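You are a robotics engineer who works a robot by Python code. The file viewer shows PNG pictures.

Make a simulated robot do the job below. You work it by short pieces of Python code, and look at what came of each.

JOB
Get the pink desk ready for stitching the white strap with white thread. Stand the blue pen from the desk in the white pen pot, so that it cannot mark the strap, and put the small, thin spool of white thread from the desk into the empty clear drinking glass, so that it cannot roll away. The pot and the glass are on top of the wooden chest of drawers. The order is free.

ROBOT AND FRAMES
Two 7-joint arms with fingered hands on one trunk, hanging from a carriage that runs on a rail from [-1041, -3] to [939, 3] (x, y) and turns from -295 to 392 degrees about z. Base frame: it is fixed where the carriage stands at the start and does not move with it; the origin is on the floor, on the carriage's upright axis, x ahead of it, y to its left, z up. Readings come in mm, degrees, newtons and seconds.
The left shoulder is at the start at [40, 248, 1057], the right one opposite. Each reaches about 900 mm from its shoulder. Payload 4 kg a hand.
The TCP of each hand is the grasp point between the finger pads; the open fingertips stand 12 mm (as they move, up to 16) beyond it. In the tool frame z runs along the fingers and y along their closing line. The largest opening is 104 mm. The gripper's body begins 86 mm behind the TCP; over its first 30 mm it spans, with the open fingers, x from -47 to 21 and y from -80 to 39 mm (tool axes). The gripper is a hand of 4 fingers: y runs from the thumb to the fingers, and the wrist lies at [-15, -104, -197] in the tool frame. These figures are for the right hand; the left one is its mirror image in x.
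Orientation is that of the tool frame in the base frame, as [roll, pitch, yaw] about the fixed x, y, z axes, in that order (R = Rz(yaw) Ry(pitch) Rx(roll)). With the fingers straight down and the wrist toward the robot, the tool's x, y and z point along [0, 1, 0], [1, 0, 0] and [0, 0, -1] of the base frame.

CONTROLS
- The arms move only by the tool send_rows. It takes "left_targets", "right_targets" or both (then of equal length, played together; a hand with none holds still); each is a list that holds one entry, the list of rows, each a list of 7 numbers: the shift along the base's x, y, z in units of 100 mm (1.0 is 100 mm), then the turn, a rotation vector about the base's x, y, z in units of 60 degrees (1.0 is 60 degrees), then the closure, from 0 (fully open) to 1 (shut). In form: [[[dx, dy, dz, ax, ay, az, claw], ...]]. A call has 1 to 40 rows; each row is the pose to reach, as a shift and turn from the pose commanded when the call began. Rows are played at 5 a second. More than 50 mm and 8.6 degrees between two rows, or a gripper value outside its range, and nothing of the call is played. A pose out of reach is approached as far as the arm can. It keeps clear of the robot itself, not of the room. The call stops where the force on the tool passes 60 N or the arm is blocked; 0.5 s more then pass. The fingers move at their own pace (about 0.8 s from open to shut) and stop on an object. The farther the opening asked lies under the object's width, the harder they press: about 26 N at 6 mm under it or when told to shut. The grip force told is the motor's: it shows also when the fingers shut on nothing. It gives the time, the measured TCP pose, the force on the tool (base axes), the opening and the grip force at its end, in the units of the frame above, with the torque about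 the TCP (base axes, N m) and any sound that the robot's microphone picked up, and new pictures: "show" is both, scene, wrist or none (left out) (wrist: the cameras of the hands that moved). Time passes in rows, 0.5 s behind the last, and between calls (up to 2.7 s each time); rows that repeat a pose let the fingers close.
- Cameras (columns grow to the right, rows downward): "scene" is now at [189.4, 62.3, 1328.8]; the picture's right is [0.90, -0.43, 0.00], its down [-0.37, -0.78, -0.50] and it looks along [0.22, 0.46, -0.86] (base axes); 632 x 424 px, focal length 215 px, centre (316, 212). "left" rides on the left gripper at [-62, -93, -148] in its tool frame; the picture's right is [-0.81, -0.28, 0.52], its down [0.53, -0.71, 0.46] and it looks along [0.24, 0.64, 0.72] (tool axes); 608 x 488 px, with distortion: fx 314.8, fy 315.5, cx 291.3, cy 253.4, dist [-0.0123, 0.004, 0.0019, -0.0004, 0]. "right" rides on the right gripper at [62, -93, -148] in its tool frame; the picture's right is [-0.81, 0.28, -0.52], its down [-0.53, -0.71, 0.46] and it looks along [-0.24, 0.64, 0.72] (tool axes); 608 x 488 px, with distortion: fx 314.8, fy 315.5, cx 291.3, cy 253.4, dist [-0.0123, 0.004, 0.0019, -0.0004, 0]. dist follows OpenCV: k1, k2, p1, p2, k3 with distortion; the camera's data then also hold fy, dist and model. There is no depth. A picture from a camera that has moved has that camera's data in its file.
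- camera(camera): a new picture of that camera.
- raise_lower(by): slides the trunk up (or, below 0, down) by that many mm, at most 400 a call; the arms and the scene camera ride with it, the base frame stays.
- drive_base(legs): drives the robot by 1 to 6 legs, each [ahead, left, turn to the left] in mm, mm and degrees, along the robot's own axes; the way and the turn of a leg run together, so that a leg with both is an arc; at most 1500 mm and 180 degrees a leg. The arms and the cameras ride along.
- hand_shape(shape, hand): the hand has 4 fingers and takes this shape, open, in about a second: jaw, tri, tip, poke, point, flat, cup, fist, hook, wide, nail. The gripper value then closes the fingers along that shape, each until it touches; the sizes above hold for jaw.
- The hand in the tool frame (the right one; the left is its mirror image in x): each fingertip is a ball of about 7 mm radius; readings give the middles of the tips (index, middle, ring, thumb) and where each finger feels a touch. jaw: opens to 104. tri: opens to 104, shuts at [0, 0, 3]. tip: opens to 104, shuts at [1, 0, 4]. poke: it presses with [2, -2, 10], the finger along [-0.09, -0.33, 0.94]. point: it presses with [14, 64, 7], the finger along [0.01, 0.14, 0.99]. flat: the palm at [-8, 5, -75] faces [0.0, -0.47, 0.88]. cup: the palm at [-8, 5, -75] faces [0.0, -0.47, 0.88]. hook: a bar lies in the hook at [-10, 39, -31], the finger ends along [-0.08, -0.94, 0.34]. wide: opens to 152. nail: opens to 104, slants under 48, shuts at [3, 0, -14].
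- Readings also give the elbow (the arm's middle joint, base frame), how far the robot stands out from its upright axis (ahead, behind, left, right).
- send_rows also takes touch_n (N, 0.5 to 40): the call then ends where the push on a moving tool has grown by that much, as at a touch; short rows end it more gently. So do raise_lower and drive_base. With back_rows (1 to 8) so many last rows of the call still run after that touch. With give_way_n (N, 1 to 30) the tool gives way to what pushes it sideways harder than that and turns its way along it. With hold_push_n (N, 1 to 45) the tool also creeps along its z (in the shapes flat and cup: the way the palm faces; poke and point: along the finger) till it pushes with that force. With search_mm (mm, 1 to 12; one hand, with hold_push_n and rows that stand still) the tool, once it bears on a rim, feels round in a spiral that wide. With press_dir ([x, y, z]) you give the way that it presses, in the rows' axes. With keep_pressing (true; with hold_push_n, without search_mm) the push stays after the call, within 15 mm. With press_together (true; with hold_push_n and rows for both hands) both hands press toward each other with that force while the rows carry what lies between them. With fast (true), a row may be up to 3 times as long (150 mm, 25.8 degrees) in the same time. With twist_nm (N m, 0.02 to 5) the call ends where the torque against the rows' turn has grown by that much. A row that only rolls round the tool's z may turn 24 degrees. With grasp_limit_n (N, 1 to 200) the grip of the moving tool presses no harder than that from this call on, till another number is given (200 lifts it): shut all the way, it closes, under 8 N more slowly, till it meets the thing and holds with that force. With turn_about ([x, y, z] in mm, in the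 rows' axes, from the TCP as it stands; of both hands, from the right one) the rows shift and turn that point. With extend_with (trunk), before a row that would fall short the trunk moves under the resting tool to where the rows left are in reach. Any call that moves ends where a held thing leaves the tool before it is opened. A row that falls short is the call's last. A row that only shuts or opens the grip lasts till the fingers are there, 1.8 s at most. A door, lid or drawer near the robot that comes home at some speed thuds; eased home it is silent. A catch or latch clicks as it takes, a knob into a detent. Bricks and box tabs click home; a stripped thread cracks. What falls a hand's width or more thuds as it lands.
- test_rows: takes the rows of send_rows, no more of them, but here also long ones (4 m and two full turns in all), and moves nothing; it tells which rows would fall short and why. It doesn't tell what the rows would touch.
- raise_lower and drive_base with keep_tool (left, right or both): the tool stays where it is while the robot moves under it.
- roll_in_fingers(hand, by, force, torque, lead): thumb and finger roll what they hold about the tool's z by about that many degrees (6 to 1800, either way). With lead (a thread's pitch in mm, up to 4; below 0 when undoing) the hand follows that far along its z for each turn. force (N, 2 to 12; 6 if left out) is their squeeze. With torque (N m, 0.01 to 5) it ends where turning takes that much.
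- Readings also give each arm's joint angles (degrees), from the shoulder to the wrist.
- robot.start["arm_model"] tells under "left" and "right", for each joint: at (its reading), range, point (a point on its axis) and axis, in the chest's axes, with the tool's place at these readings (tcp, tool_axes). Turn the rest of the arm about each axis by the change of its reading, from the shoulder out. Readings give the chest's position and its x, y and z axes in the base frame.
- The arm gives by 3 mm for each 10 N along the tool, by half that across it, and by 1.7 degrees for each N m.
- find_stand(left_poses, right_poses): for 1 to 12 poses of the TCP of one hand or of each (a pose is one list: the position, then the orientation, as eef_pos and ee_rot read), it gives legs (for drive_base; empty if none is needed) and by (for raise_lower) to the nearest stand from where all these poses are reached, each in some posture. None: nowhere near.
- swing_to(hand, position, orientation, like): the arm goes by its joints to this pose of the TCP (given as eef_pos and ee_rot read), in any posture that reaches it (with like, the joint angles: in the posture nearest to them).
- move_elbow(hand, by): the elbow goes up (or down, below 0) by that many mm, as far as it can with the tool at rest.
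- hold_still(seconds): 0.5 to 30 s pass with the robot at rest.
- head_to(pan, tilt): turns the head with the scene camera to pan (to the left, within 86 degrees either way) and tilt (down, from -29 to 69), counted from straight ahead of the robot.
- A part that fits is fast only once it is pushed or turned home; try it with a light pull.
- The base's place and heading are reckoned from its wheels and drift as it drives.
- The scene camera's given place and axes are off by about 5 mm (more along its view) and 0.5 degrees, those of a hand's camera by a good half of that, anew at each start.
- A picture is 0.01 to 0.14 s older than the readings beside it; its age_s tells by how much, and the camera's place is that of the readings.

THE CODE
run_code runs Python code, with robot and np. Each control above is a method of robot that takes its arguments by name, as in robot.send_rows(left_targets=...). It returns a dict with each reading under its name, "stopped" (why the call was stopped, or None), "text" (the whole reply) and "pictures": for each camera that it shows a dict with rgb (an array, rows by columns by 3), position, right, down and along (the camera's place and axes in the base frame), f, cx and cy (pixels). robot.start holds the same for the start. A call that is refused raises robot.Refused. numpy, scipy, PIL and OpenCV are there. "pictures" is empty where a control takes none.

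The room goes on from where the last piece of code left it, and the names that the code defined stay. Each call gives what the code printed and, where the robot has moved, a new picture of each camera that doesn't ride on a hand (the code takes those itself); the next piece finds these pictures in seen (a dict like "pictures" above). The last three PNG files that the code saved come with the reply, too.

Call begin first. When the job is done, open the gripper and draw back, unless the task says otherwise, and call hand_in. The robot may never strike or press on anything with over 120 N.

Request:
begin()

```text
The code runs in /workdir/runs/start0.
t: 0.0
left_eef_pos: [429.7, 470.4, 1116.2]
left_ee_rot: [179.9, 0.0, 89.9]
left_contact_force: [0.1, -0.3, -0.8]
left_ft_torque: [0.04, -0.02, 0.0]
left_grip_width: 103.4
left_grip_force: 0.2
left_shape: jaw
left_fingertips: [[-5.8, 57.9, 2.9], [10.9, 59.4, 3.8], [28.3, 60.8, 0.5], [-0.2, -59.1, 1.9]]
left_joint angles: [55.5, 80.6, -7.5, 107.4, 84.7, -103.3, 18.9]
left_elbow: [102.7, 570.5, 1051.5]
right_eef_pos: [635.2, 9.2, 1259.3]
right_ee_rot: [-180.0, 0.0, 89.8]
right_contact_force: [-0.6, 0.6, -0.2]
right_ft_torque: [0.02, 0.0, 0.02]
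right_grip_width: 103.6
right_grip_force: 0.1
right_shape: jaw
right_fingertips: [[6.1, 58.2, 3.2], [-10.4, 59.3, 3.8], [-28.2, 58.6, -0.2], [-0.1, -58.5, 2.7]]
right_joint angles: [128.2, -14.1, -82.5, 13.2, -96.8, 92.8, -152.7]
right_elbow: [274.7, -139.4, 1251.1]
trunk travel left (down, up): [-179.0, 584.0]
robot x, y, heading: [0.5, -0.1, -0.2]
stands out: [712.0, 94.0, 637.0, 317.0]
chest position: [0.8, 0.5, 1057.2]
chest axes: [[1.0, 0.0, 0.0], [0.0, 1.0, 0.0], [0.0, 0.0, 1.0]]
head pan, tilt: [64.7, 59.7]
at 0 s; pictures: scene
```

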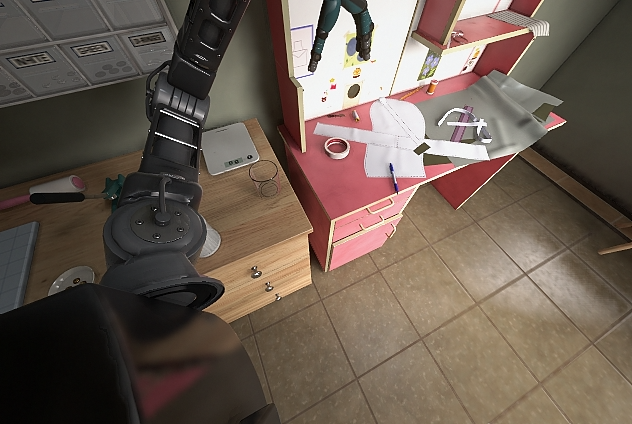

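```python
import json
from PIL import Image
s=robot.start
print(s.keys())
print(s['arm_model'])
p=s['pictures']['scene']
print({k:v for k,v in p.items() if k!='rgb'})
def save(p,name,box=None,sc=2):
    im=Image.fromarray(p['rgb'] if isinstance(p,dict) else p)
    if box: im=im.crop(box)
    im=im.resize((int(im.width*sc),int(im.height*sc)),Image.LANCZOS)
    im.save(name)
save(p,'a.png',(280,0,580,230),4)
l=robot.camera(camera='left'); r=robot.camera(camera='right')
print(l.keys())
save(l['pictures']['left'],'l.png',None,2);save(r['pictures']['right'],'r.png',None,2)
print({k:v for k,v in l['pictures']['left'].items() if k!='rgb'})
```

```text
dict_keys(['stopped', 'text', 't', 'left_eef_pos', 'left_ee_rot', 'left_contact_force', 'left_ft_torque', 'left_grip_width', 'left_grip_force', 'left_shape', 'left_fingertips', 'left_joint angles', 'left_elbow', 'right_eef_pos', 'right_ee_rot', 'right_contact_force', 'right_ft_torque', 'right_grip_width', 'right_grip_force', 'right_shape', 'right_fingertips', 'right_joint angles', 'right_elbow', 'trunk travel left (down, up)', 'robot x, y, heading', 'stands out', 'chest position', 'chest axes', 'head pan, tilt', 'pictures', 'arm_model'])
{'left': {'at': [55.53, 80.6, -7.51, 107.4, 84.69, -103.32, 18.91], 'range': [[-66.0, 170.0], [-23.0, 147.0], [-147.0, 147.0], [2.0, 144.0], [-164.0, 164.0], [-115.0, 115.0], [-172.0, 172.0]], 'point': [[40.0, 176.5, 0.0], [40.0, 248.3, 0.0], [53.1, 344.3, -9.0], [104.2, 567.7, -7.1], [181.4, 561.0, 80.1], [324.0, 485.6, 256.5], [357.1, 485.6, 212.6]], 'axis': [[0.0, -1.0, 0.0], [0.5659, 0.0, 0.8244], [-0.1346, -0.9866, 0.0924], [0.7324, -0.1619, -0.6613], [-0.5966, 0.3154, -0.738], [-0.2589, -0.946, -0.195], [-0.6018, 0.0001, 0.7986]], 'slides': [False, False, False, False, False, False, False],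 'tcp': [428.4, 470.6, 59.2], 'tool_axes': [[0.0001, 1.0, 0.0], [1.0, -0.0001, 0.0], [0.0, 0.0, -1.0]]}, 'right': {'at': [128.2, -14.1, -82.52, 13.24, -96.77, 92.79, -152.69], 'range': [[-66.0, 170.0], [-23.0, 147.0], [-147.0, 147.0], [2.0, 144.0], [-164.0, 164.0], [-115.0, 115.0], [-172.0, 172.0]], 'point': [[40.0, -176.5, 0.0], [40.0, -248.3, 0.0], [114.2, -224.5, 58.4], [279.0, -139.6, 193.2], [368.9, -115.2, 263.3], [531.5, -5.9, 400.2], [564.6, -5.9, 356.3]], 'axis': [[0.0, -1.0, 0.0], [0.6184, 0.0, -0.7859], [0.7622, 0.2437, 0.5997], [-0.5881, -0.1263, 0.7988], [0.68, 0.4575, 0.573], [-0.3654, 0.8889, -0.2761], [0.6018, -0.0006, -0.7986]], 'slides': [False, False, False, False, False, False, False], 'tcp': [635.9, 9.0, 203.0], 'tool_axes': [[0.0011, 1.0, 0.0], [1.0, -0.0011, 0.0], [0.0, 0.0, -1.0]]}}
{'position': array([ 189.4,   62.3, 1328.8]), 'right': array([ 0.9044, -0.4267,  0.    ]), 'down': array([-0.3684, -0.7807, -0.5048]), 'along': array([ 0.2154,  0.4565, -0.8632]), 'f': 215.0, 'cx': 316.0, 'cy': 212.0, 'age_s': 0.106}
dict_keys(['stopped', 'text', 'taken', 'pictures'])
{'position': array([ 334.3,  409.5, 1264.2]), 'right': array([-0.2753, -0.8105, -0.517 ]), 'down': array([-0.7125,  0.5331, -0.4562]), 'along': array([ 0.6454,  0.2428, -0.7243]), 'f': 314.8, 'cx': 291.3, 'cy': 253.4, 'fy': 315.5, 'dist': array([-0.0123,  0.004 ,  0.0019, -0.0004,  0.    ]), 'model': 'radial', 'age_s': 0.101}
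at 0 s; pictures: a.png, l.png, r.png
```

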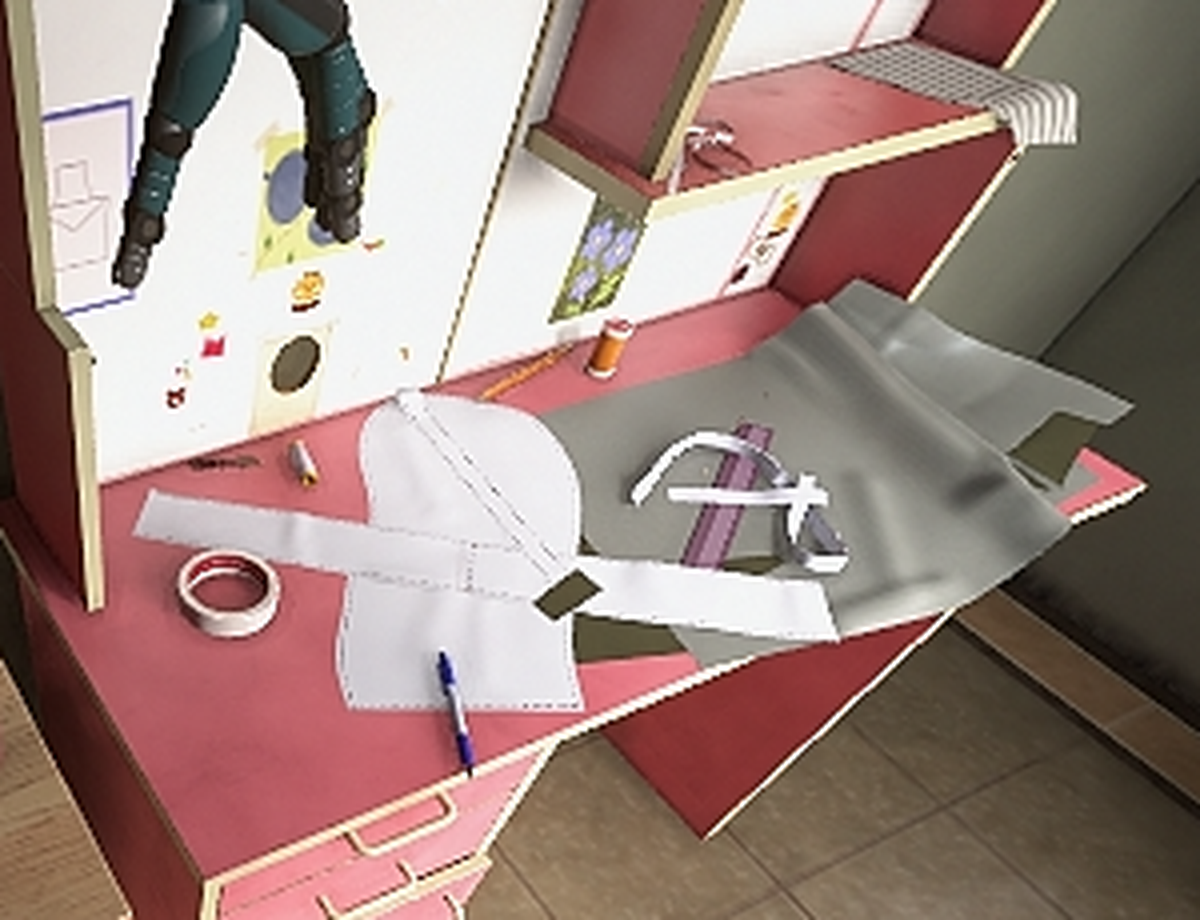

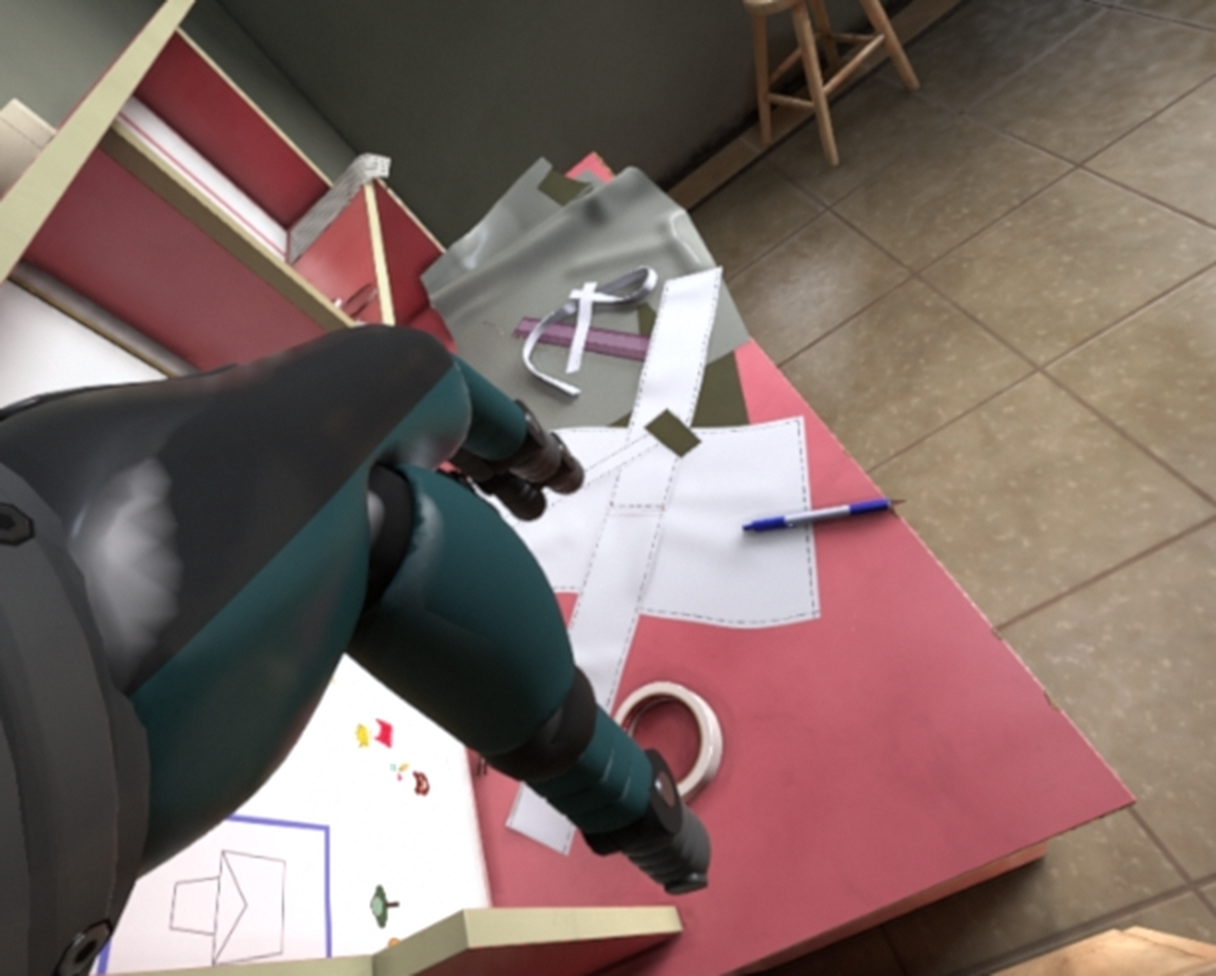

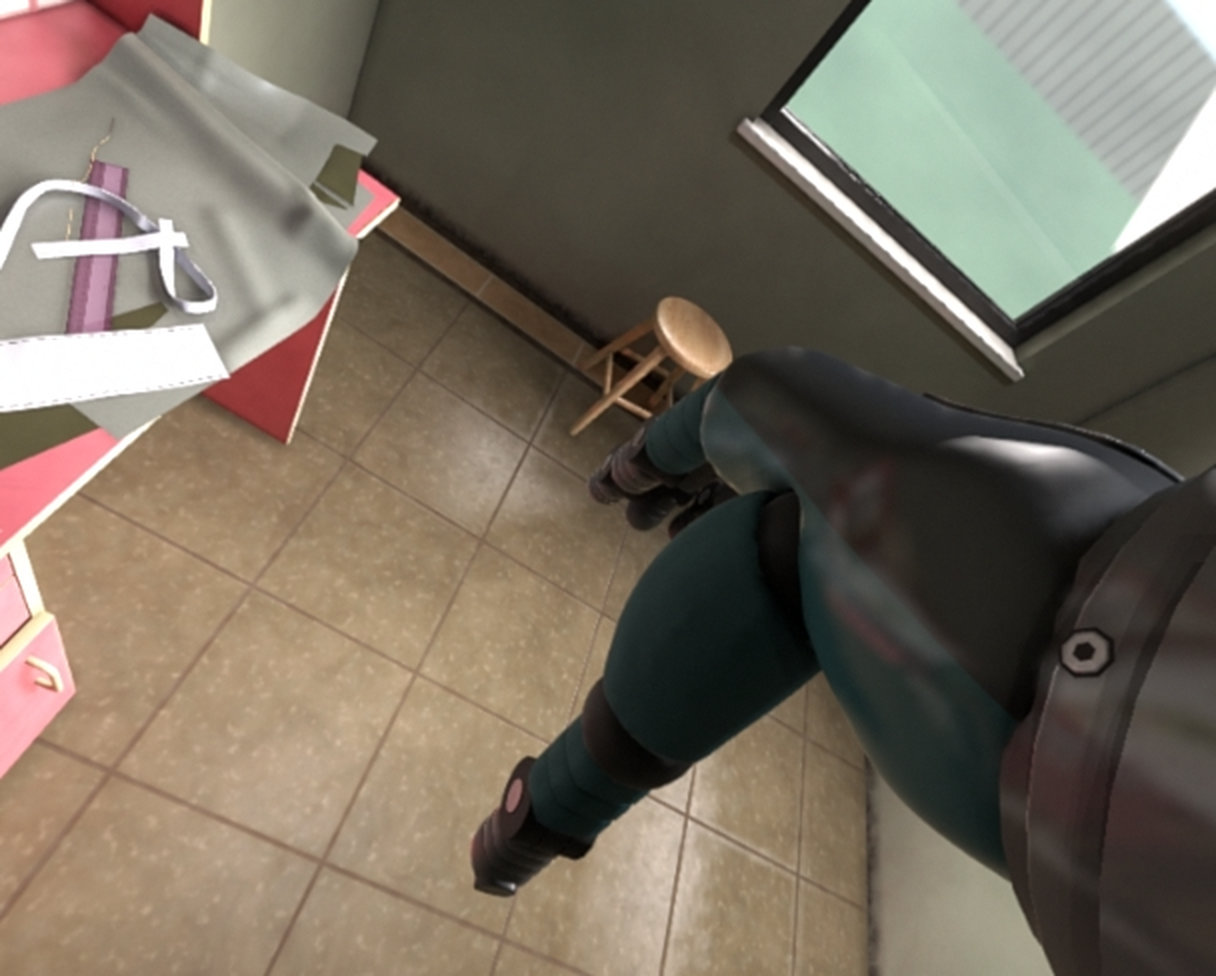

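```python
import cv2
from scipy.spatial.transform import Rotation as Rot
np.set_printoptions(precision=1,suppress=True,linewidth=150)
def ray(p,u,v):
    if 'dist' in p:
        K=np.array([[p['f'],0,p['cx']],[0,p['fy'],p['cy']],[0,0,1.]])
        x,y=cv2.undistortPoints(np.array([[[u,v]]],float),K,np.array(p['dist'],float))[0,0]
    else:
        x=(u-p['cx'])/p['f'];y=(v-p['cy'])/p['f']
    d=x*np.array(p['right'])+y*np.array(p['down'])+np.array(p['along'])
    return np.array(p['position'],float),d/np.linalg.norm(d)
def onz(p,u,v,z):
    o,d=ray(p,u,v); return o+d*(z-o[2])/d[2]
def tri(*obs):
    A=np.zeros((3,3));b=np.zeros(3);R=[]
    for p,u,v in obs:
        o,d=ray(p,u,v);M=np.eye(3)-np.outer(d,d);A+=M;b+=M@o;R.append((o,M))
    X=np.linalg.solve(A,b)
    return X,[round(float(np.linalg.norm(M@(X-o))),1) for o,M in R]
def proj(p,X):
    X=np.array(X,float)-p['position']
    x,y,z=X@p['right'],X@p['down'],X@p['along']
    x/=z;y/=z
    if 'dist' in p:
        k1,k2,p1,p2,k3=p['dist'];r2=x*x+y*y;f=1+k1*r2+k2*r2*r2
        x,y=x*f+2*p1*x*y+p2*(r2+2*x*x),y*f+p1*(r2+2*y*y)+2*p2*x*y
    return np.array([p['cx']+p['f']*x,p['cy']+p.get('fy',p['f'])*y])
S0=p;L0=l['pictures']['left'];R0=r['pictures']['right']
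def sa(x,y): return (S0,280+x/4-.5,y/4-.5)
def la(x,y): return (L0,x/2-.5,y/2-.5)
def ra(x,y): return (R0,x/2-.5,y/2-.5)
print('corner',tri(sa(205,883),la(1135,802)))
print('far corner',tri(sa(1146,486),la(595,152),ra(400,199)))
print('pen back',tri(sa(442,652),la(743,528)))
print('pen tip',tri(sa(471,776),la(905,501)))
print('paper corner',tri(sa(585,712),la(803,417)))
print('paper corner',tri(sa(345,709),la(820,617)))
print('strap corner',tri(sa(838,641),la(722,267),ra(229,376)))
print('strap corner',tri(sa(133,534),la(569,854)))
for z in (740,760):
    print('spool',onz(*sa(303,464),z),'back',onz(*sa(100,487),z),onz(*sa(440,383),z))
for z in (750,800,850):
    print(z,'chest corner',onz(S0,312,230,z),onz(S0,257,119,z),'glass',onz(S0,268,189,z),'pot',onz(S0,207,245,z))
```

```text
corner (array([361.8, 325.7, 745.1]), [1.9, 1.9])
far corner (array([1475.9,  327.6,  743.7]), [3.2, 1.6, 2.4])
pen back (array([662.2, 441.5, 749.9]), [0.9, 0.9])
pen tip (array([601.2, 316.6, 753.8]), [1.0, 1.0])
paper corner (array([742.2, 336. , 740.5]), [0.7, 0.7])
paper corner (array([551.8, 425.2, 745.8]), [0.0, 0.0])
strap corner (array([999.4, 301. , 749.4]), [1.8, 0.6, 2.0])
strap corner (array([476.2, 705.8, 748. ]), [2.2, 2.2])
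spool [694.2 736.5 740. ] back [481.5 794.9 740. ] [913.7 796.5 740. ]
spool [677.1 713.6 760. ] back [471.6 770.  760. ] [889.1 771.6 760. ]
750 chest corner [296.6 317.4 750. ] [303.  880.3 750. ] glass [227.2 516.7 750. ] pot [  5.  402.6 750. ]
800 chest corner [287.4 295.4 800. ] [293.2 809.6 800. ] glass [224.  477.4 800. ] pot [ 21.  373.2 800. ]
850 chest corner [278.1 273.3 850. ] [283.4 738.9 850. ] glass [220.7 438.2 850. ] pot [ 36.9 343.8 850. ]
at 0 s; pictures: none, as the robot has not moved
```

```python
ims=[]
V={}
for pan,tilt in [(86,45),(86,10),(30,10),(-40,30)]:
    r_=robot.head_to(pan=pan,tilt=tilt)
    V[(pan,tilt)]=r_['pictures']['scene']
    ims.append(r_['pictures']['scene']['rgb'])
    print(r_['pictures']['scene']['position'])
save(np.vstack([np.hstack(ims[:2]),np.hstack(ims[2:])]),'a.png',None,1.4)
print(r_['text'])
```

```text
[ 165.9   83.7 1348.6]
[ 166.8   96.3 1405.2]
[ 243.5   48.4 1405.2]
[ 231.7  -60.  1371.9]
t: 6.1
left_eef_pos: [429.7, 470.4, 1116.2]
left_ee_rot: [179.9, 0.0, 89.9]
left_contact_force: [0.0, -0.1, 0.0]
left_ft_torque: [-0.02, -0.02, -0.02]
left_grip_width: 103.4
left_grip_force: 0.1
left_shape: jaw
left_fingertips: [[-5.8, 57.9, 2.9], [10.9, 59.4, 3.8], [28.3, 60.8, 0.5], [-0.2, -59.1, 1.9]]
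left_joint angles: [55.5, 80.6, -7.5, 107.4, 84.7, -103.3, 18.9]
left_elbow: [102.7, 570.5, 1051.5]
right_eef_pos: [635.2, 9.2, 1259.3]
right_ee_rot: [-180.0, 0.0, 89.8]
right_contact_force: [-1.0, -0.1, 0.3]
right_ft_torque: [0.0, 0.0, -0.04]
right_grip_width: 103.6
right_grip_force: 0.1
right_shape: jaw
right_fingertips: [[6.1, 58.2, 3.2], [-10.4, 59.3, 3.8], [-28.2, 58.6, -0.2], [-0.1, -58.5, 2.7]]
right_joint angles: [128.2, -14.1, -82.5, 13.2, -96.8, 92.8, -152.7]
right_elbow: [274.7, -139.4, 1251.1]
trunk travel left (down, up): [-179.0, 584.0]
robot x, y, heading: [0.5, -0.1, -0.2]
stands out: [712.0, 94.0, 637.0, 317.0]
chest position: [0.8, 0.5, 1057.2]
chest axes: [[1.0, 0.0, 0.0], [0.0, 1.0, 0.0], [0.0, 0.0, 1.0]]
head pan, tilt: [-39.9, 30.0]
at 6 s; pictures: scene, a.png
```

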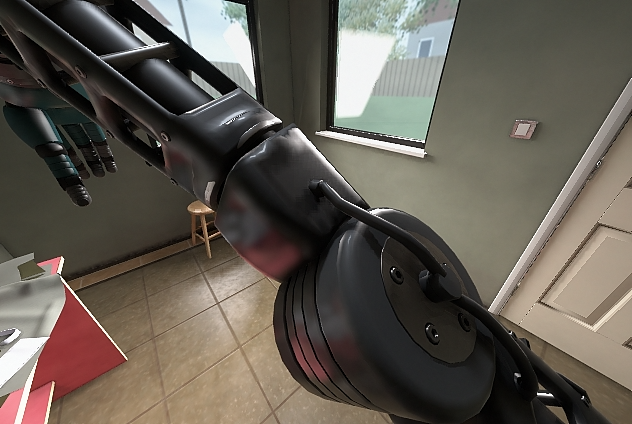

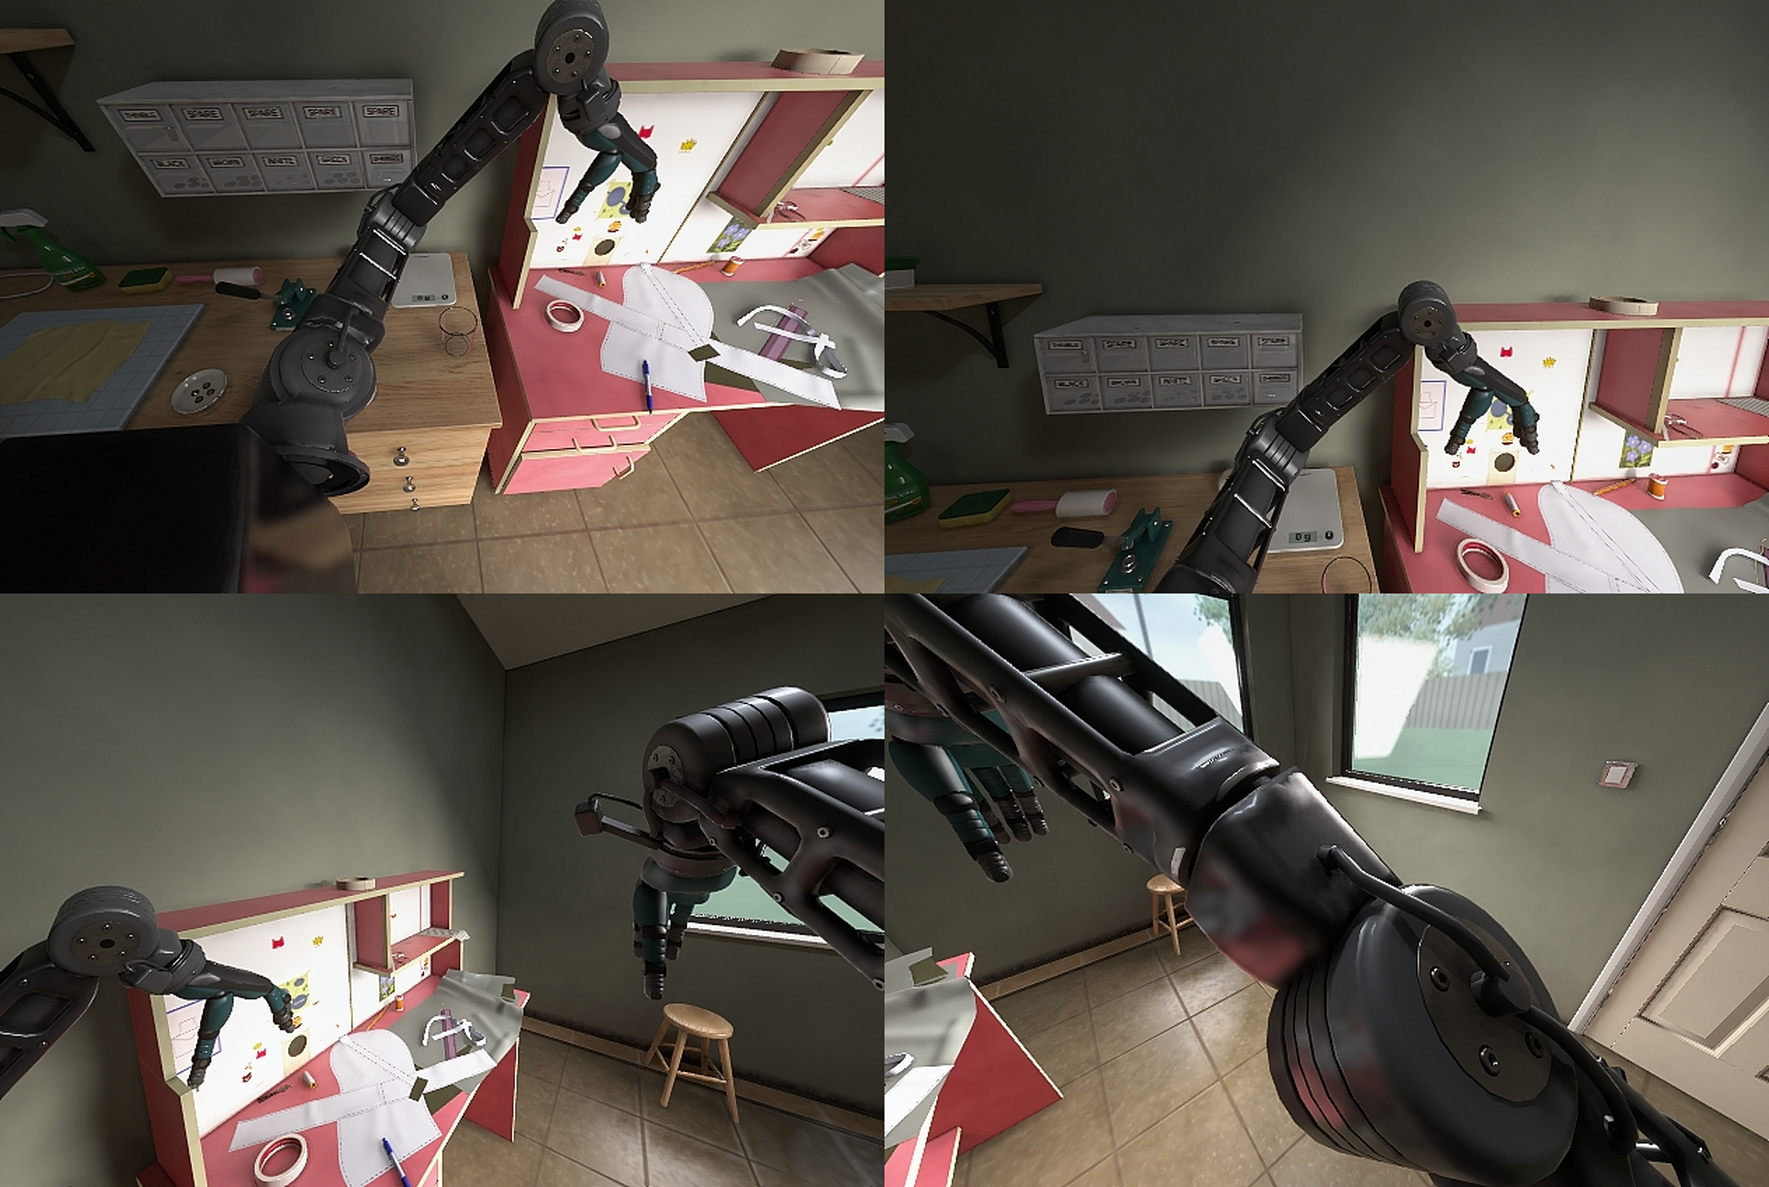

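```python
A=V[(86,45)];B=V[(86,10)];C=V[(30,10)]
def va(x,y): return (A,x/1.4,y/1.4)
def vb(x,y): return (B,x/1.4-632,y/1.4)
def vc(x,y): return (C,x/1.4,y/1.4-424)
print('cab TL',tri(va(97,98),vb(1034,334)))
print('cab BL',tri(va(163,196),vb(1046,414)))
print('shelf corner',tri(sa(652,200),vb(1660,441),vc(390,973)))
print('hutch side',tri(sa(88,350),la(465,910),vc(190,1093)))
print('hutch side foot',tri(sa(95,610),la(680,920)))
print('hutch top',tri(va(610,68),vb(1450,307)))
ST=robot.hold_still(seconds=0.5)
def upd(r):
    global ST
    if 'left_eef_pos' in r: ST={**ST,**r}
    return r
def pose(h):
    return np.array(ST[h+'_eef_pos'],float),Rot.from_euler('xyz',ST[h+'_ee_rot'],degrees=True)
GR={'left':0.,'right':0.}
def mkrows(h,pos=None,R=None,g=None,step=35,astep=6,n=None,hold=0):
    p0,R0_=pose(h)
    dp=np.zeros(3) if pos is None else np.array(pos,float)-p0
    rv=np.zeros(3) if R is None else (R*R0_.inv()).as_rotvec(degrees=True)
    if g is None: g=GR[h]
    if n is None: n=max(1,int(np.ceil(np.linalg.norm(dp)/step)),int(np.ceil(np.linalg.norm(rv)/astep)))
    rows=[[*(dp*k/n/100),*(rv*k/n/60),g] for k in range(1,n+1)]
    rows+= [rows[-1]]*hold
    return [[float(x) for x in r] for r in rows]
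def brief(h,r=None):
    r=r or ST
    print(h,'stop:',r.get('stopped'),'pos',r[h+'_eef_pos'],'rot',r[h+'_ee_rot'],'F',r[h+'_contact_force'],'w',r[h+'_grip_width'],'gf',r[h+'_grip_force'],'\n   q',r[h+'_joint angles'],'elb',r[h+'_elbow'],'base',r['robot x, y, heading'],'chest z',r['chest position'][2], r.get('sound',''))
def move(h,pos=None,R=None,g=None,step=35,astep=6,n=None,hold=0,quiet=False,**kw):
    rows=mkrows(h,pos,R,g,step,astep,n,hold)
    r=upd(robot.send_rows(**{h+'_targets':[rows]},**kw))
    if g is not None: GR[h]=g
    if not quiet: brief(h,r)
    return r
def test(h,pos=None,R=None,**kw):
    r=robot.test_rows(**{h+'_targets':[mkrows(h,pos,R,**kw)]});print(r['text']);return r
def Rdown(yaw):
    # fingers down, tool y at yaw deg from base x
    return Rot.from_euler('xyz',[180,0,90+yaw],degrees=True)
test('left',[380,300,1030],Rdown(0))
test('right',[420,-250,1030],Rdown(0))
```

```text
cab TL (array([-357.8,  697.3, 1232. ]), [2.6, 2.6])
cab BL (array([-364.9,  701.4, 1060.9]), [3.0, 3.0])
shelf corner (array([925.4, 632.2, 984.6]), [1.3, 1.5, 1.6])
hutch side (array([410.5, 633.5, 983.1]), [2.8, 2.3, 0.6])
hutch side foot (array([400.9, 628.2, 745.7]), [2.3, 2.3])
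hutch top (array([ 483.3,  701.4, 1267.1]), [12.1, 12.1])
every row is in reach
left fingertips at the last pose, as now bent (base frame): [[437.0, 294.0, 1027.0], [438.0, 311.0, 1026.0], [439.0, 328.0, 1030.0], [320.0, 300.0, 1028.0]]
every row is in reach
right fingertips at the last pose, as now bent (base frame): [[479.0, -244.0, 1028.0], [480.0, -261.0, 1027.0], [480.0, -278.0, 1031.0], [362.0, -250.0, 1029.0]]
at 7 s; pictures: scene
```

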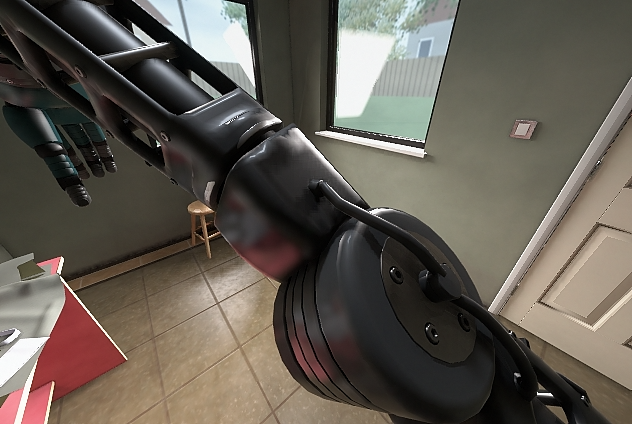

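```python
upd(robot.raise_lower(by=150)); brief('left')
move('left',[400,250,1100],Rdown(0))
move('right',[420,-250,1100],Rdown(0))
print(ST['stands out'])
r_=upd(robot.head_to(pan=70,tilt=50))
```

```text
left stop: None pos [429.0, 471.9, 1266.1] rot [179.9, 0.0, 89.9] F [0.9, 0.2, 0.9] w 103.4 gf 0.1 
   q [56.1, 80.7, -8.1, 107.3, 84.7, -103.3, 18.9] elb [103.7, 566.6, 1199.9] base [0.5, -0.1, -0.2] chest z 1206.3 
left stop: None pos [397.8, 249.1, 1100.0] rot [179.8, -0.1, 90.0] F [0.4, 0.4, -0.3] w 103.7 gf 0.0 
   q [47.1, 68.7, -24.8, 143.9, 66.5, -99.0, 58.5] elb [152.8, 547.8, 1137.4] base [0.5, -0.1, -0.2] chest z 1207.2 
right stop: None pos [419.2, -248.7, 1101.3] rot [179.9, 0.0, 89.9] F [-0.2, 0.6, 0.0] w 103.6 gf 0.1 
   q [105.9, 78.2, -87.3, 140.1, -106.7, 81.8, -117.0] elb [132.0, -560.9, 1235.9] base [0.5, -0.1, -0.2] chest z 1206.9 
[495.0, 94.0, 623.0, 627.0]
at 17 s; pictures: scene
```

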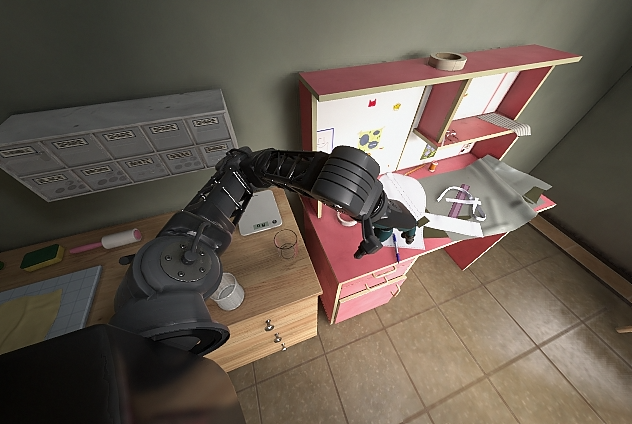

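```python
V1=r_['pictures']['scene']
upd(robot.move_elbow(hand='left',by=-70)); brief('left')
upd(robot.move_elbow(hand='right',by=-120)); brief('right')
print(ST['stands out'])
r_=upd(robot.drive_base(legs=[[0,0,90]])); brief('left');brief('right')
r_=upd(robot.head_to(pan=0,tilt=55)); V2=r_['pictures']['scene']
save(V2,'a.png',None,2.5)
```

```text
left stop: None pos [397.9, 247.9, 1100.4] rot [180.0, 0.2, 90.0] F [-0.1, 0.5, -0.2] w 103.7 gf 0.0 
   q [37.6, 56.2, -13.3, 143.8, 59.7, -110.0, 52.8] elb [178.7, 515.3, 1077.5] base [0.5, -0.1, -0.2] chest z 1206.1 
right stop: None pos [419.4, -248.6, 1101.7] rot [179.9, -0.1, 89.9] F [-1.1, 0.3, 0.6] w 104.0 gf 0.0 
   q [46.9, 64.1, -24.8, 140.0, -116.7, 100.9, -124.6] elb [171.5, -535.3, 1123.4] base [0.5, -0.1, -0.2] chest z 1206.3 
[496.0, 94.0, 594.0, 614.0]
left stop: None pos [-253.9, 394.8, 1099.9] rot [179.9, 0.1, -179.1] F [-0.2, -0.8, -0.9] w 103.7 gf 0.1 
   q [37.4, 55.9, -13.3, 143.9, 59.4, -110.1, 52.5] elb [-517.5, 172.0, 1079.7] base [1.2, -2.5, 90.4] chest z 1206.2 
right stop: None pos [243.1, 422.8, 1102.8] rot [180.0, 0.1, -179.3] F [1.0, -0.2, -0.9] w 104.0 gf 0.1 
   q [47.1, 64.1, -25.1, 140.0, -116.7, 101.0, -124.6] elb [529.2, 178.1, 1121.7] base [1.2, -2.5, 90.4] chest z 1206.2
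at 26 s; pictures: scene, a.png
```

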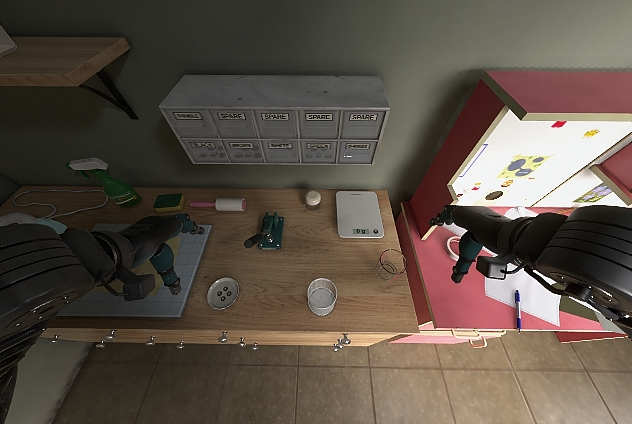

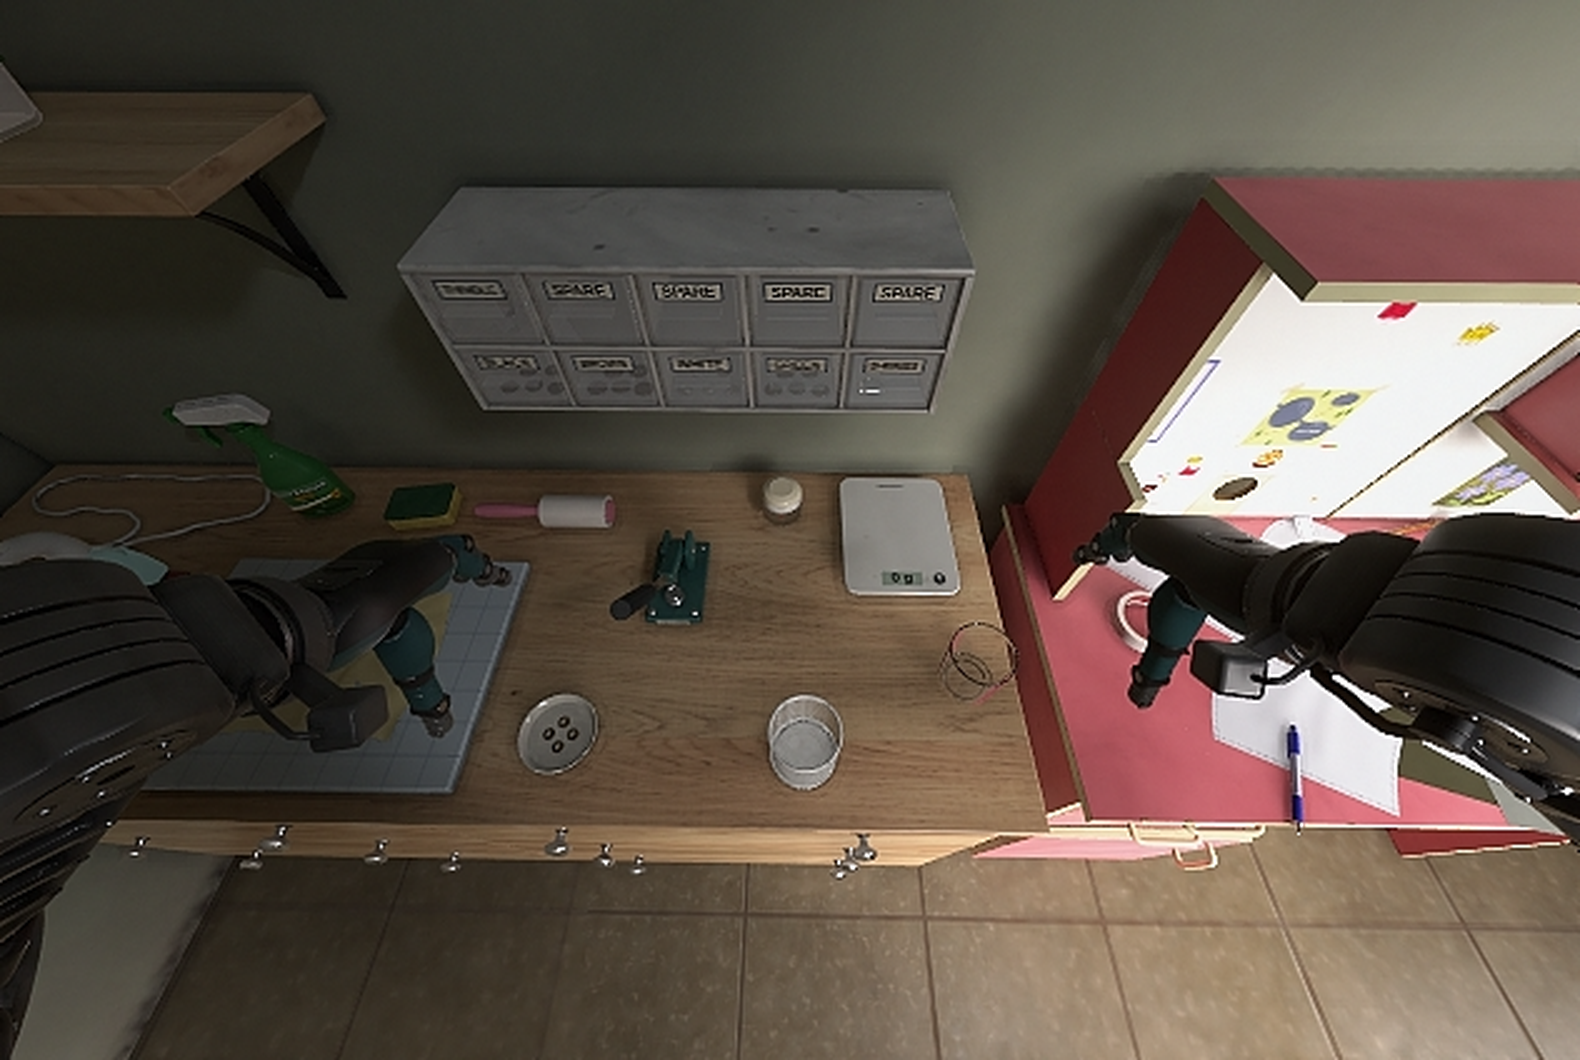

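```python
def crop(p,c,half=40,sc=8,grid=10,gam=1.0):
    x0,y0=int(c[0]-half),int(c[1]-half)
    im=Image.fromarray(p['rgb']).crop((x0,y0,x0+2*half,y0+2*half)).resize((2*half*sc,2*half*sc),Image.BICUBIC)
    a=np.array(im)
    if gam!=1: a=(255*(a/255.)**gam).astype(np.uint8)
    for x in range((x0//grid+1)*grid,x0+2*half,grid):
        X=int((x-x0+.5)*sc);cv2.line(a,(X,0),(X,8),(255,255,0),1);cv2.putText(a,str(x),(X-12,20),0,0.4,(255,255,0),1)
    for y in range((y0//grid+1)*grid,y0+2*half,grid):
        Y=int((y-y0+.5)*sc);cv2.line(a,(0,Y),(8,Y),(255,255,0),1);cv2.putText(a,str(y),(10,Y+4),0,0.4,(255,255,0),1)
    return a
print('chest corner',tri((V2,1048/2.5,831/2.5),(S0,312,230),(V1,323,292),va(502,426)))
print('chest back corner',tri((V2,968/2.5,474/2.5),(S0,257,119),va(467,253)))
rr=robot.camera(camera='right')['pictures']['right'];ll=robot.camera(camera='left')['pictures']['left']
save(np.hstack([ll['rgb'],rr['rgb']]),'b.png',None,1.5)
save(np.vstack([np.hstack([crop(V2,(322,297),30,8,gam=.7),crop(V1,(228,292),30,8,gam=.7),crop(S0,(207,240),30,8,gam=.7)]),np.hstack([crop(V2,(392,265),30,8,gam=.7),crop(V1,(286,245),30,8,gam=.7),crop(S0,(265,180),30,8,gam=.7)])]),'a.png',None,1)
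```

```text
chest corner (array([296.3, 309.5, 767.5]), [2.2, 2.9, 1.5, 1.4])
chest back corner (array([301.5, 863.7, 763.2]), [2.6, 1.5, 1.1])
at 26 s; pictures: b.png, a.png
```

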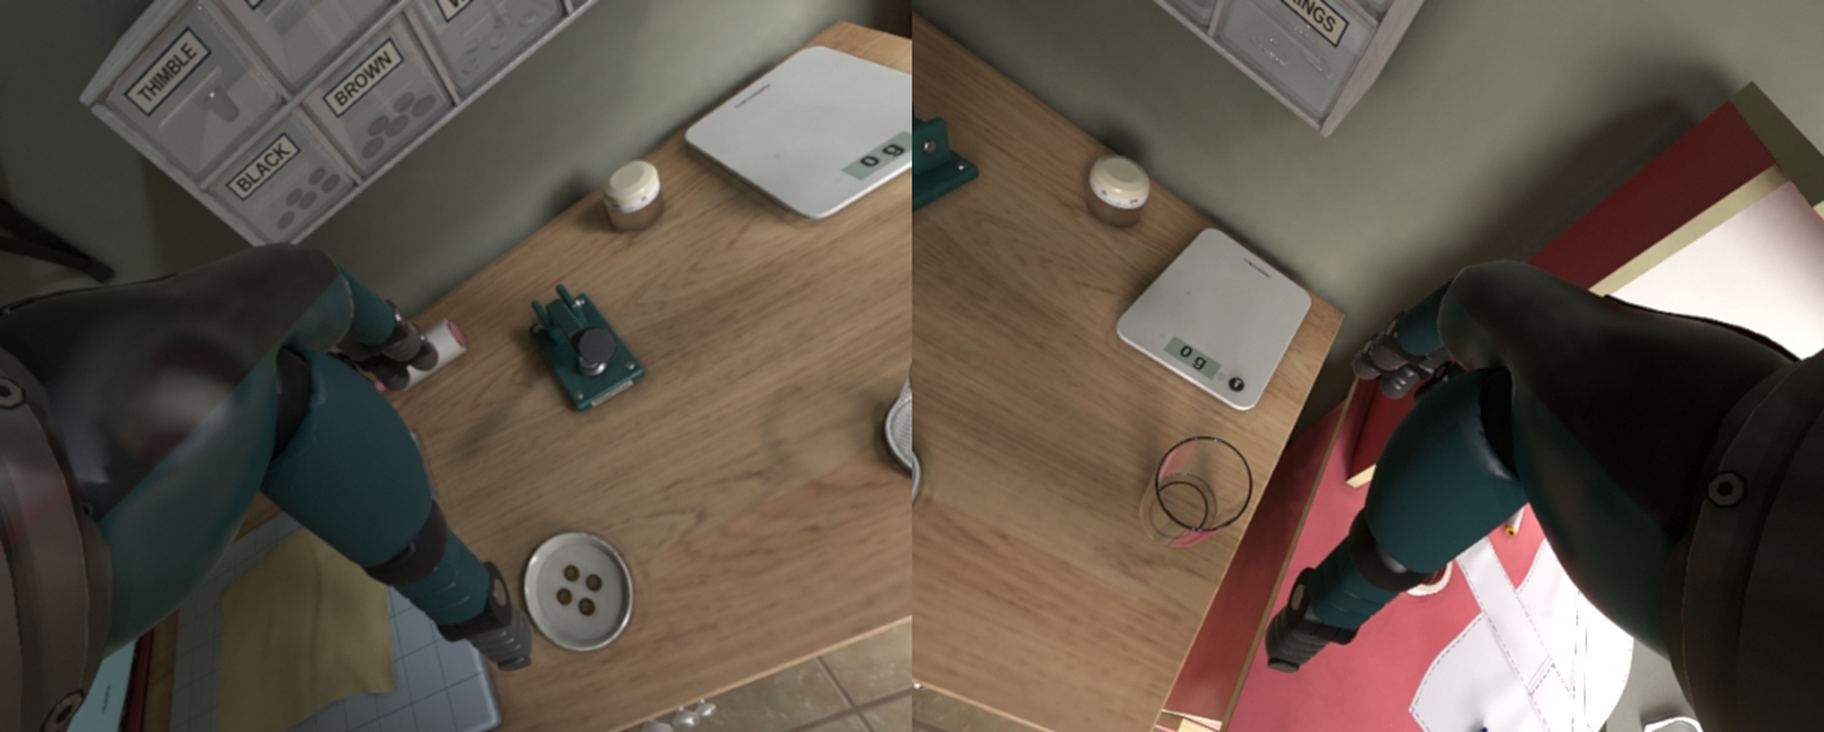

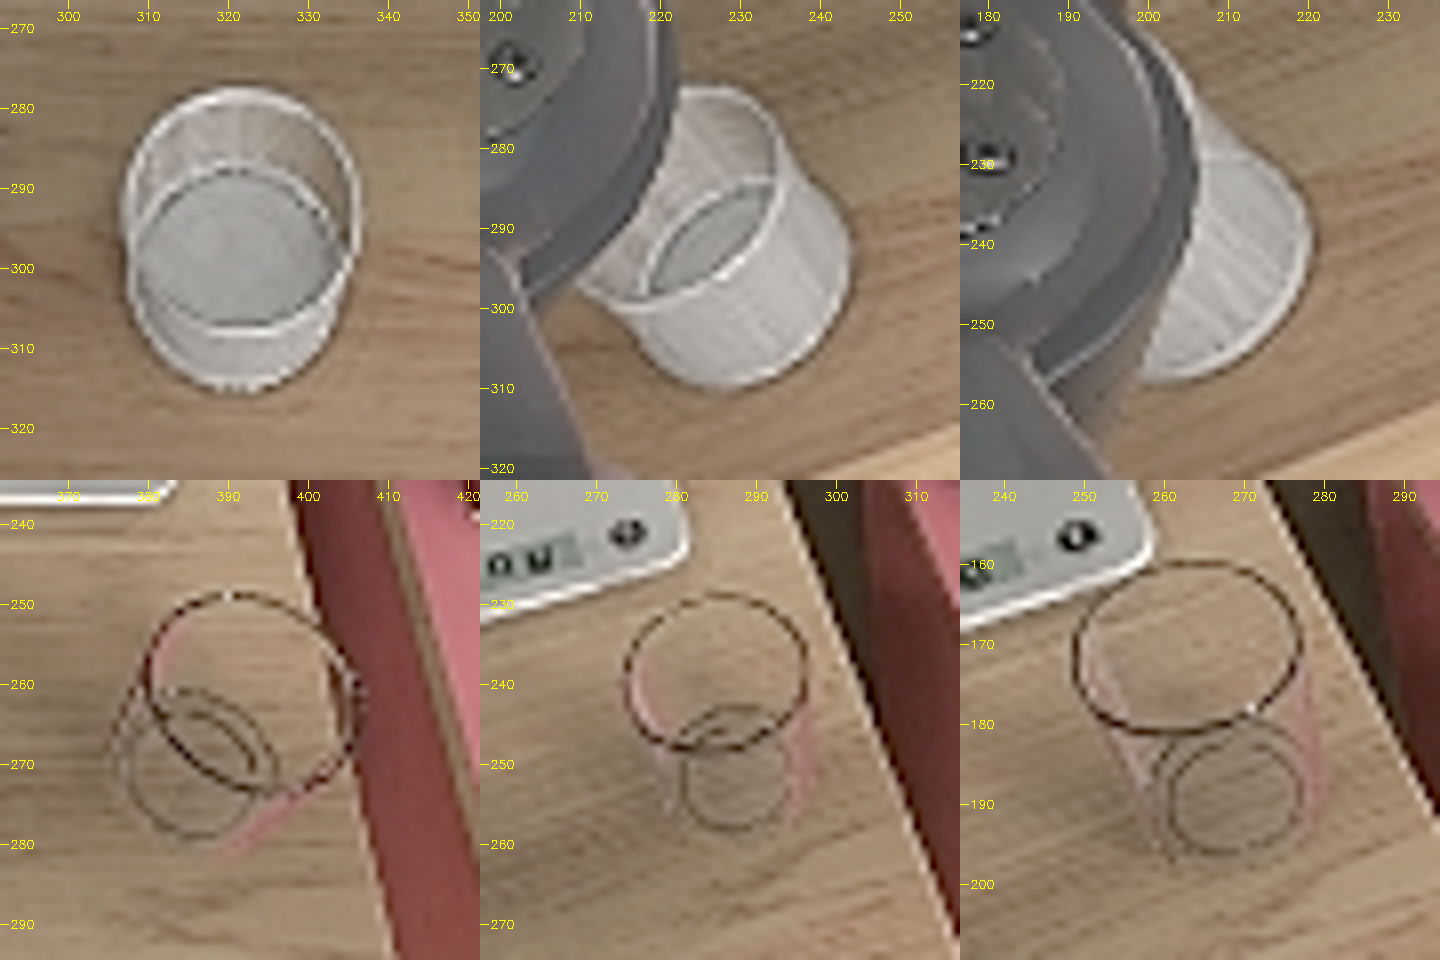

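```python
from scipy.optimize import least_squares
def fitcirc(obs,x0):
    # obs: list of (pic,[(u,v),...]) on a horizontal circle
    def f(x):
        o=[]
        for p,pts in obs:
            for u,v in pts:
                P=onz(p,u,v,x[2]);o.append(np.hypot(*(P[:2]-x[:2]))-x[3])
        return o
    s=least_squares(f,x0);return s.x,np.std(s.fun)
def cp(c,half,sc,ox=0,oy=0):
    x0,y0=int(c[0]-half),int(c[1]-half)
    return lambda pts:[(x0+(x-ox)/sc-.5,y0+(y-oy)/sc-.5) for x,y in pts]
RR1=rr
g1=cp((392,265),30,8,0,480)([(228,594),(148,670),(265,795),(360,700),(325,630),(185,755)])
g2=cp((286,245),30,8,480,480)([(720,594),(627,680),(705,750),(807,665),(780,722),(655,620)])
g3=cp((265,180),30,8,960,480)([(1195,562),(1075,660),(1165,735),(1302,640),(1260,705),(1110,590)])
g4=[((x-912)/1.5-.3,y/1.5-.3) for x,y in [(1203,437),(1156,482),(1203,530),(1251,486)]]
print('glass rim',fitcirc([(V2,g1),(V1,g2),(S0,g3),(RR1,g4)],[220,450,850,35]))
print('glass base',tri((V2,386,271),(V1,287.5,251.5),(S0,268.5,189),(RR1,(1180-912)/1.5,510/1.5)))
p1=cp((322,297),30,8)([(240,90),(126,210),(240,332),(357,210),(160,122),(325,125)])
p2=cp((228,292),30,8,480,0)([(710,90),(780,165),(745,255),(640,305),(590,285)])
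print('pot rim',fitcirc([(V2,p1),(V1,p2)],[10,380,850,40]))
p1=cp((322,297),30,8)([(235,168),(235,388),(132,280),(340,275)])
p2=cp((228,292),30,8,480,0)([(850,255),(730,385),(810,345),(650,355)])
p3=cp((207,240),30,8,960,0)([(1308,240),(1260,340),(1170,378),(1275,175)])
print('pot base',fitcirc([(V2,p1),(V1,p2),(S0,p3)],[10,380,770,40]))
```

```text
glass rim (array([225.8, 488.8, 872. ,  39.2]), np.float64(1.4949726017568667))
glass base (array([225.4, 487. , 787.7]), [1.0, 0.3, 0.9, 1.7])
pot rim (array([ 10.5, 393.2, 875.2,  39.7]), np.float64(0.703676236975156))
pot base (array([ 10.6, 391.7, 784.6,  40.6]), np.float64(0.839462238309534))
at 26 s; pictures: none, as the robot has not moved
```

```python
r_=upd(robot.drive_base(legs=[[0,-300,0]])); brief('left');brief('right')
r_=upd(robot.head_to(pan=-25,tilt=55)); V3=r_['pictures']['scene']
RR2=robot.camera(camera='right')['pictures']['right'];LL2=robot.camera(camera='left')['pictures']['left']
save(np.hstack([LL2['rgb'],RR2['rgb']]),'b.png',None,1.5)
```

```text
left stop: None pos [45.5, 394.6, 1100.3] rot [180.0, 0.1, -179.0] F [-0.3, 0.5, 0.0] w 103.7 gf 0.0 
   q [37.5, 55.9, -13.3, 143.9, 59.4, -110.2, 52.5] elb [-217.9, 172.6, 1079.8] base [300.0, -0.7, 90.9] chest z 1207.2 
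right stop: None pos [541.6, 424.9, 1102.0] rot [-180.0, -0.1, -179.1] F [0.3, -0.2, -0.7] w 104.0 gf 0.1 
   q [47.1, 64.2, -25.0, 140.0, -116.7, 101.0, -124.6] elb [831.4, 180.6, 1123.8] base [300.0, -0.7, 90.9] chest z 1207.2
at 30 s; pictures: scene, b.png
```

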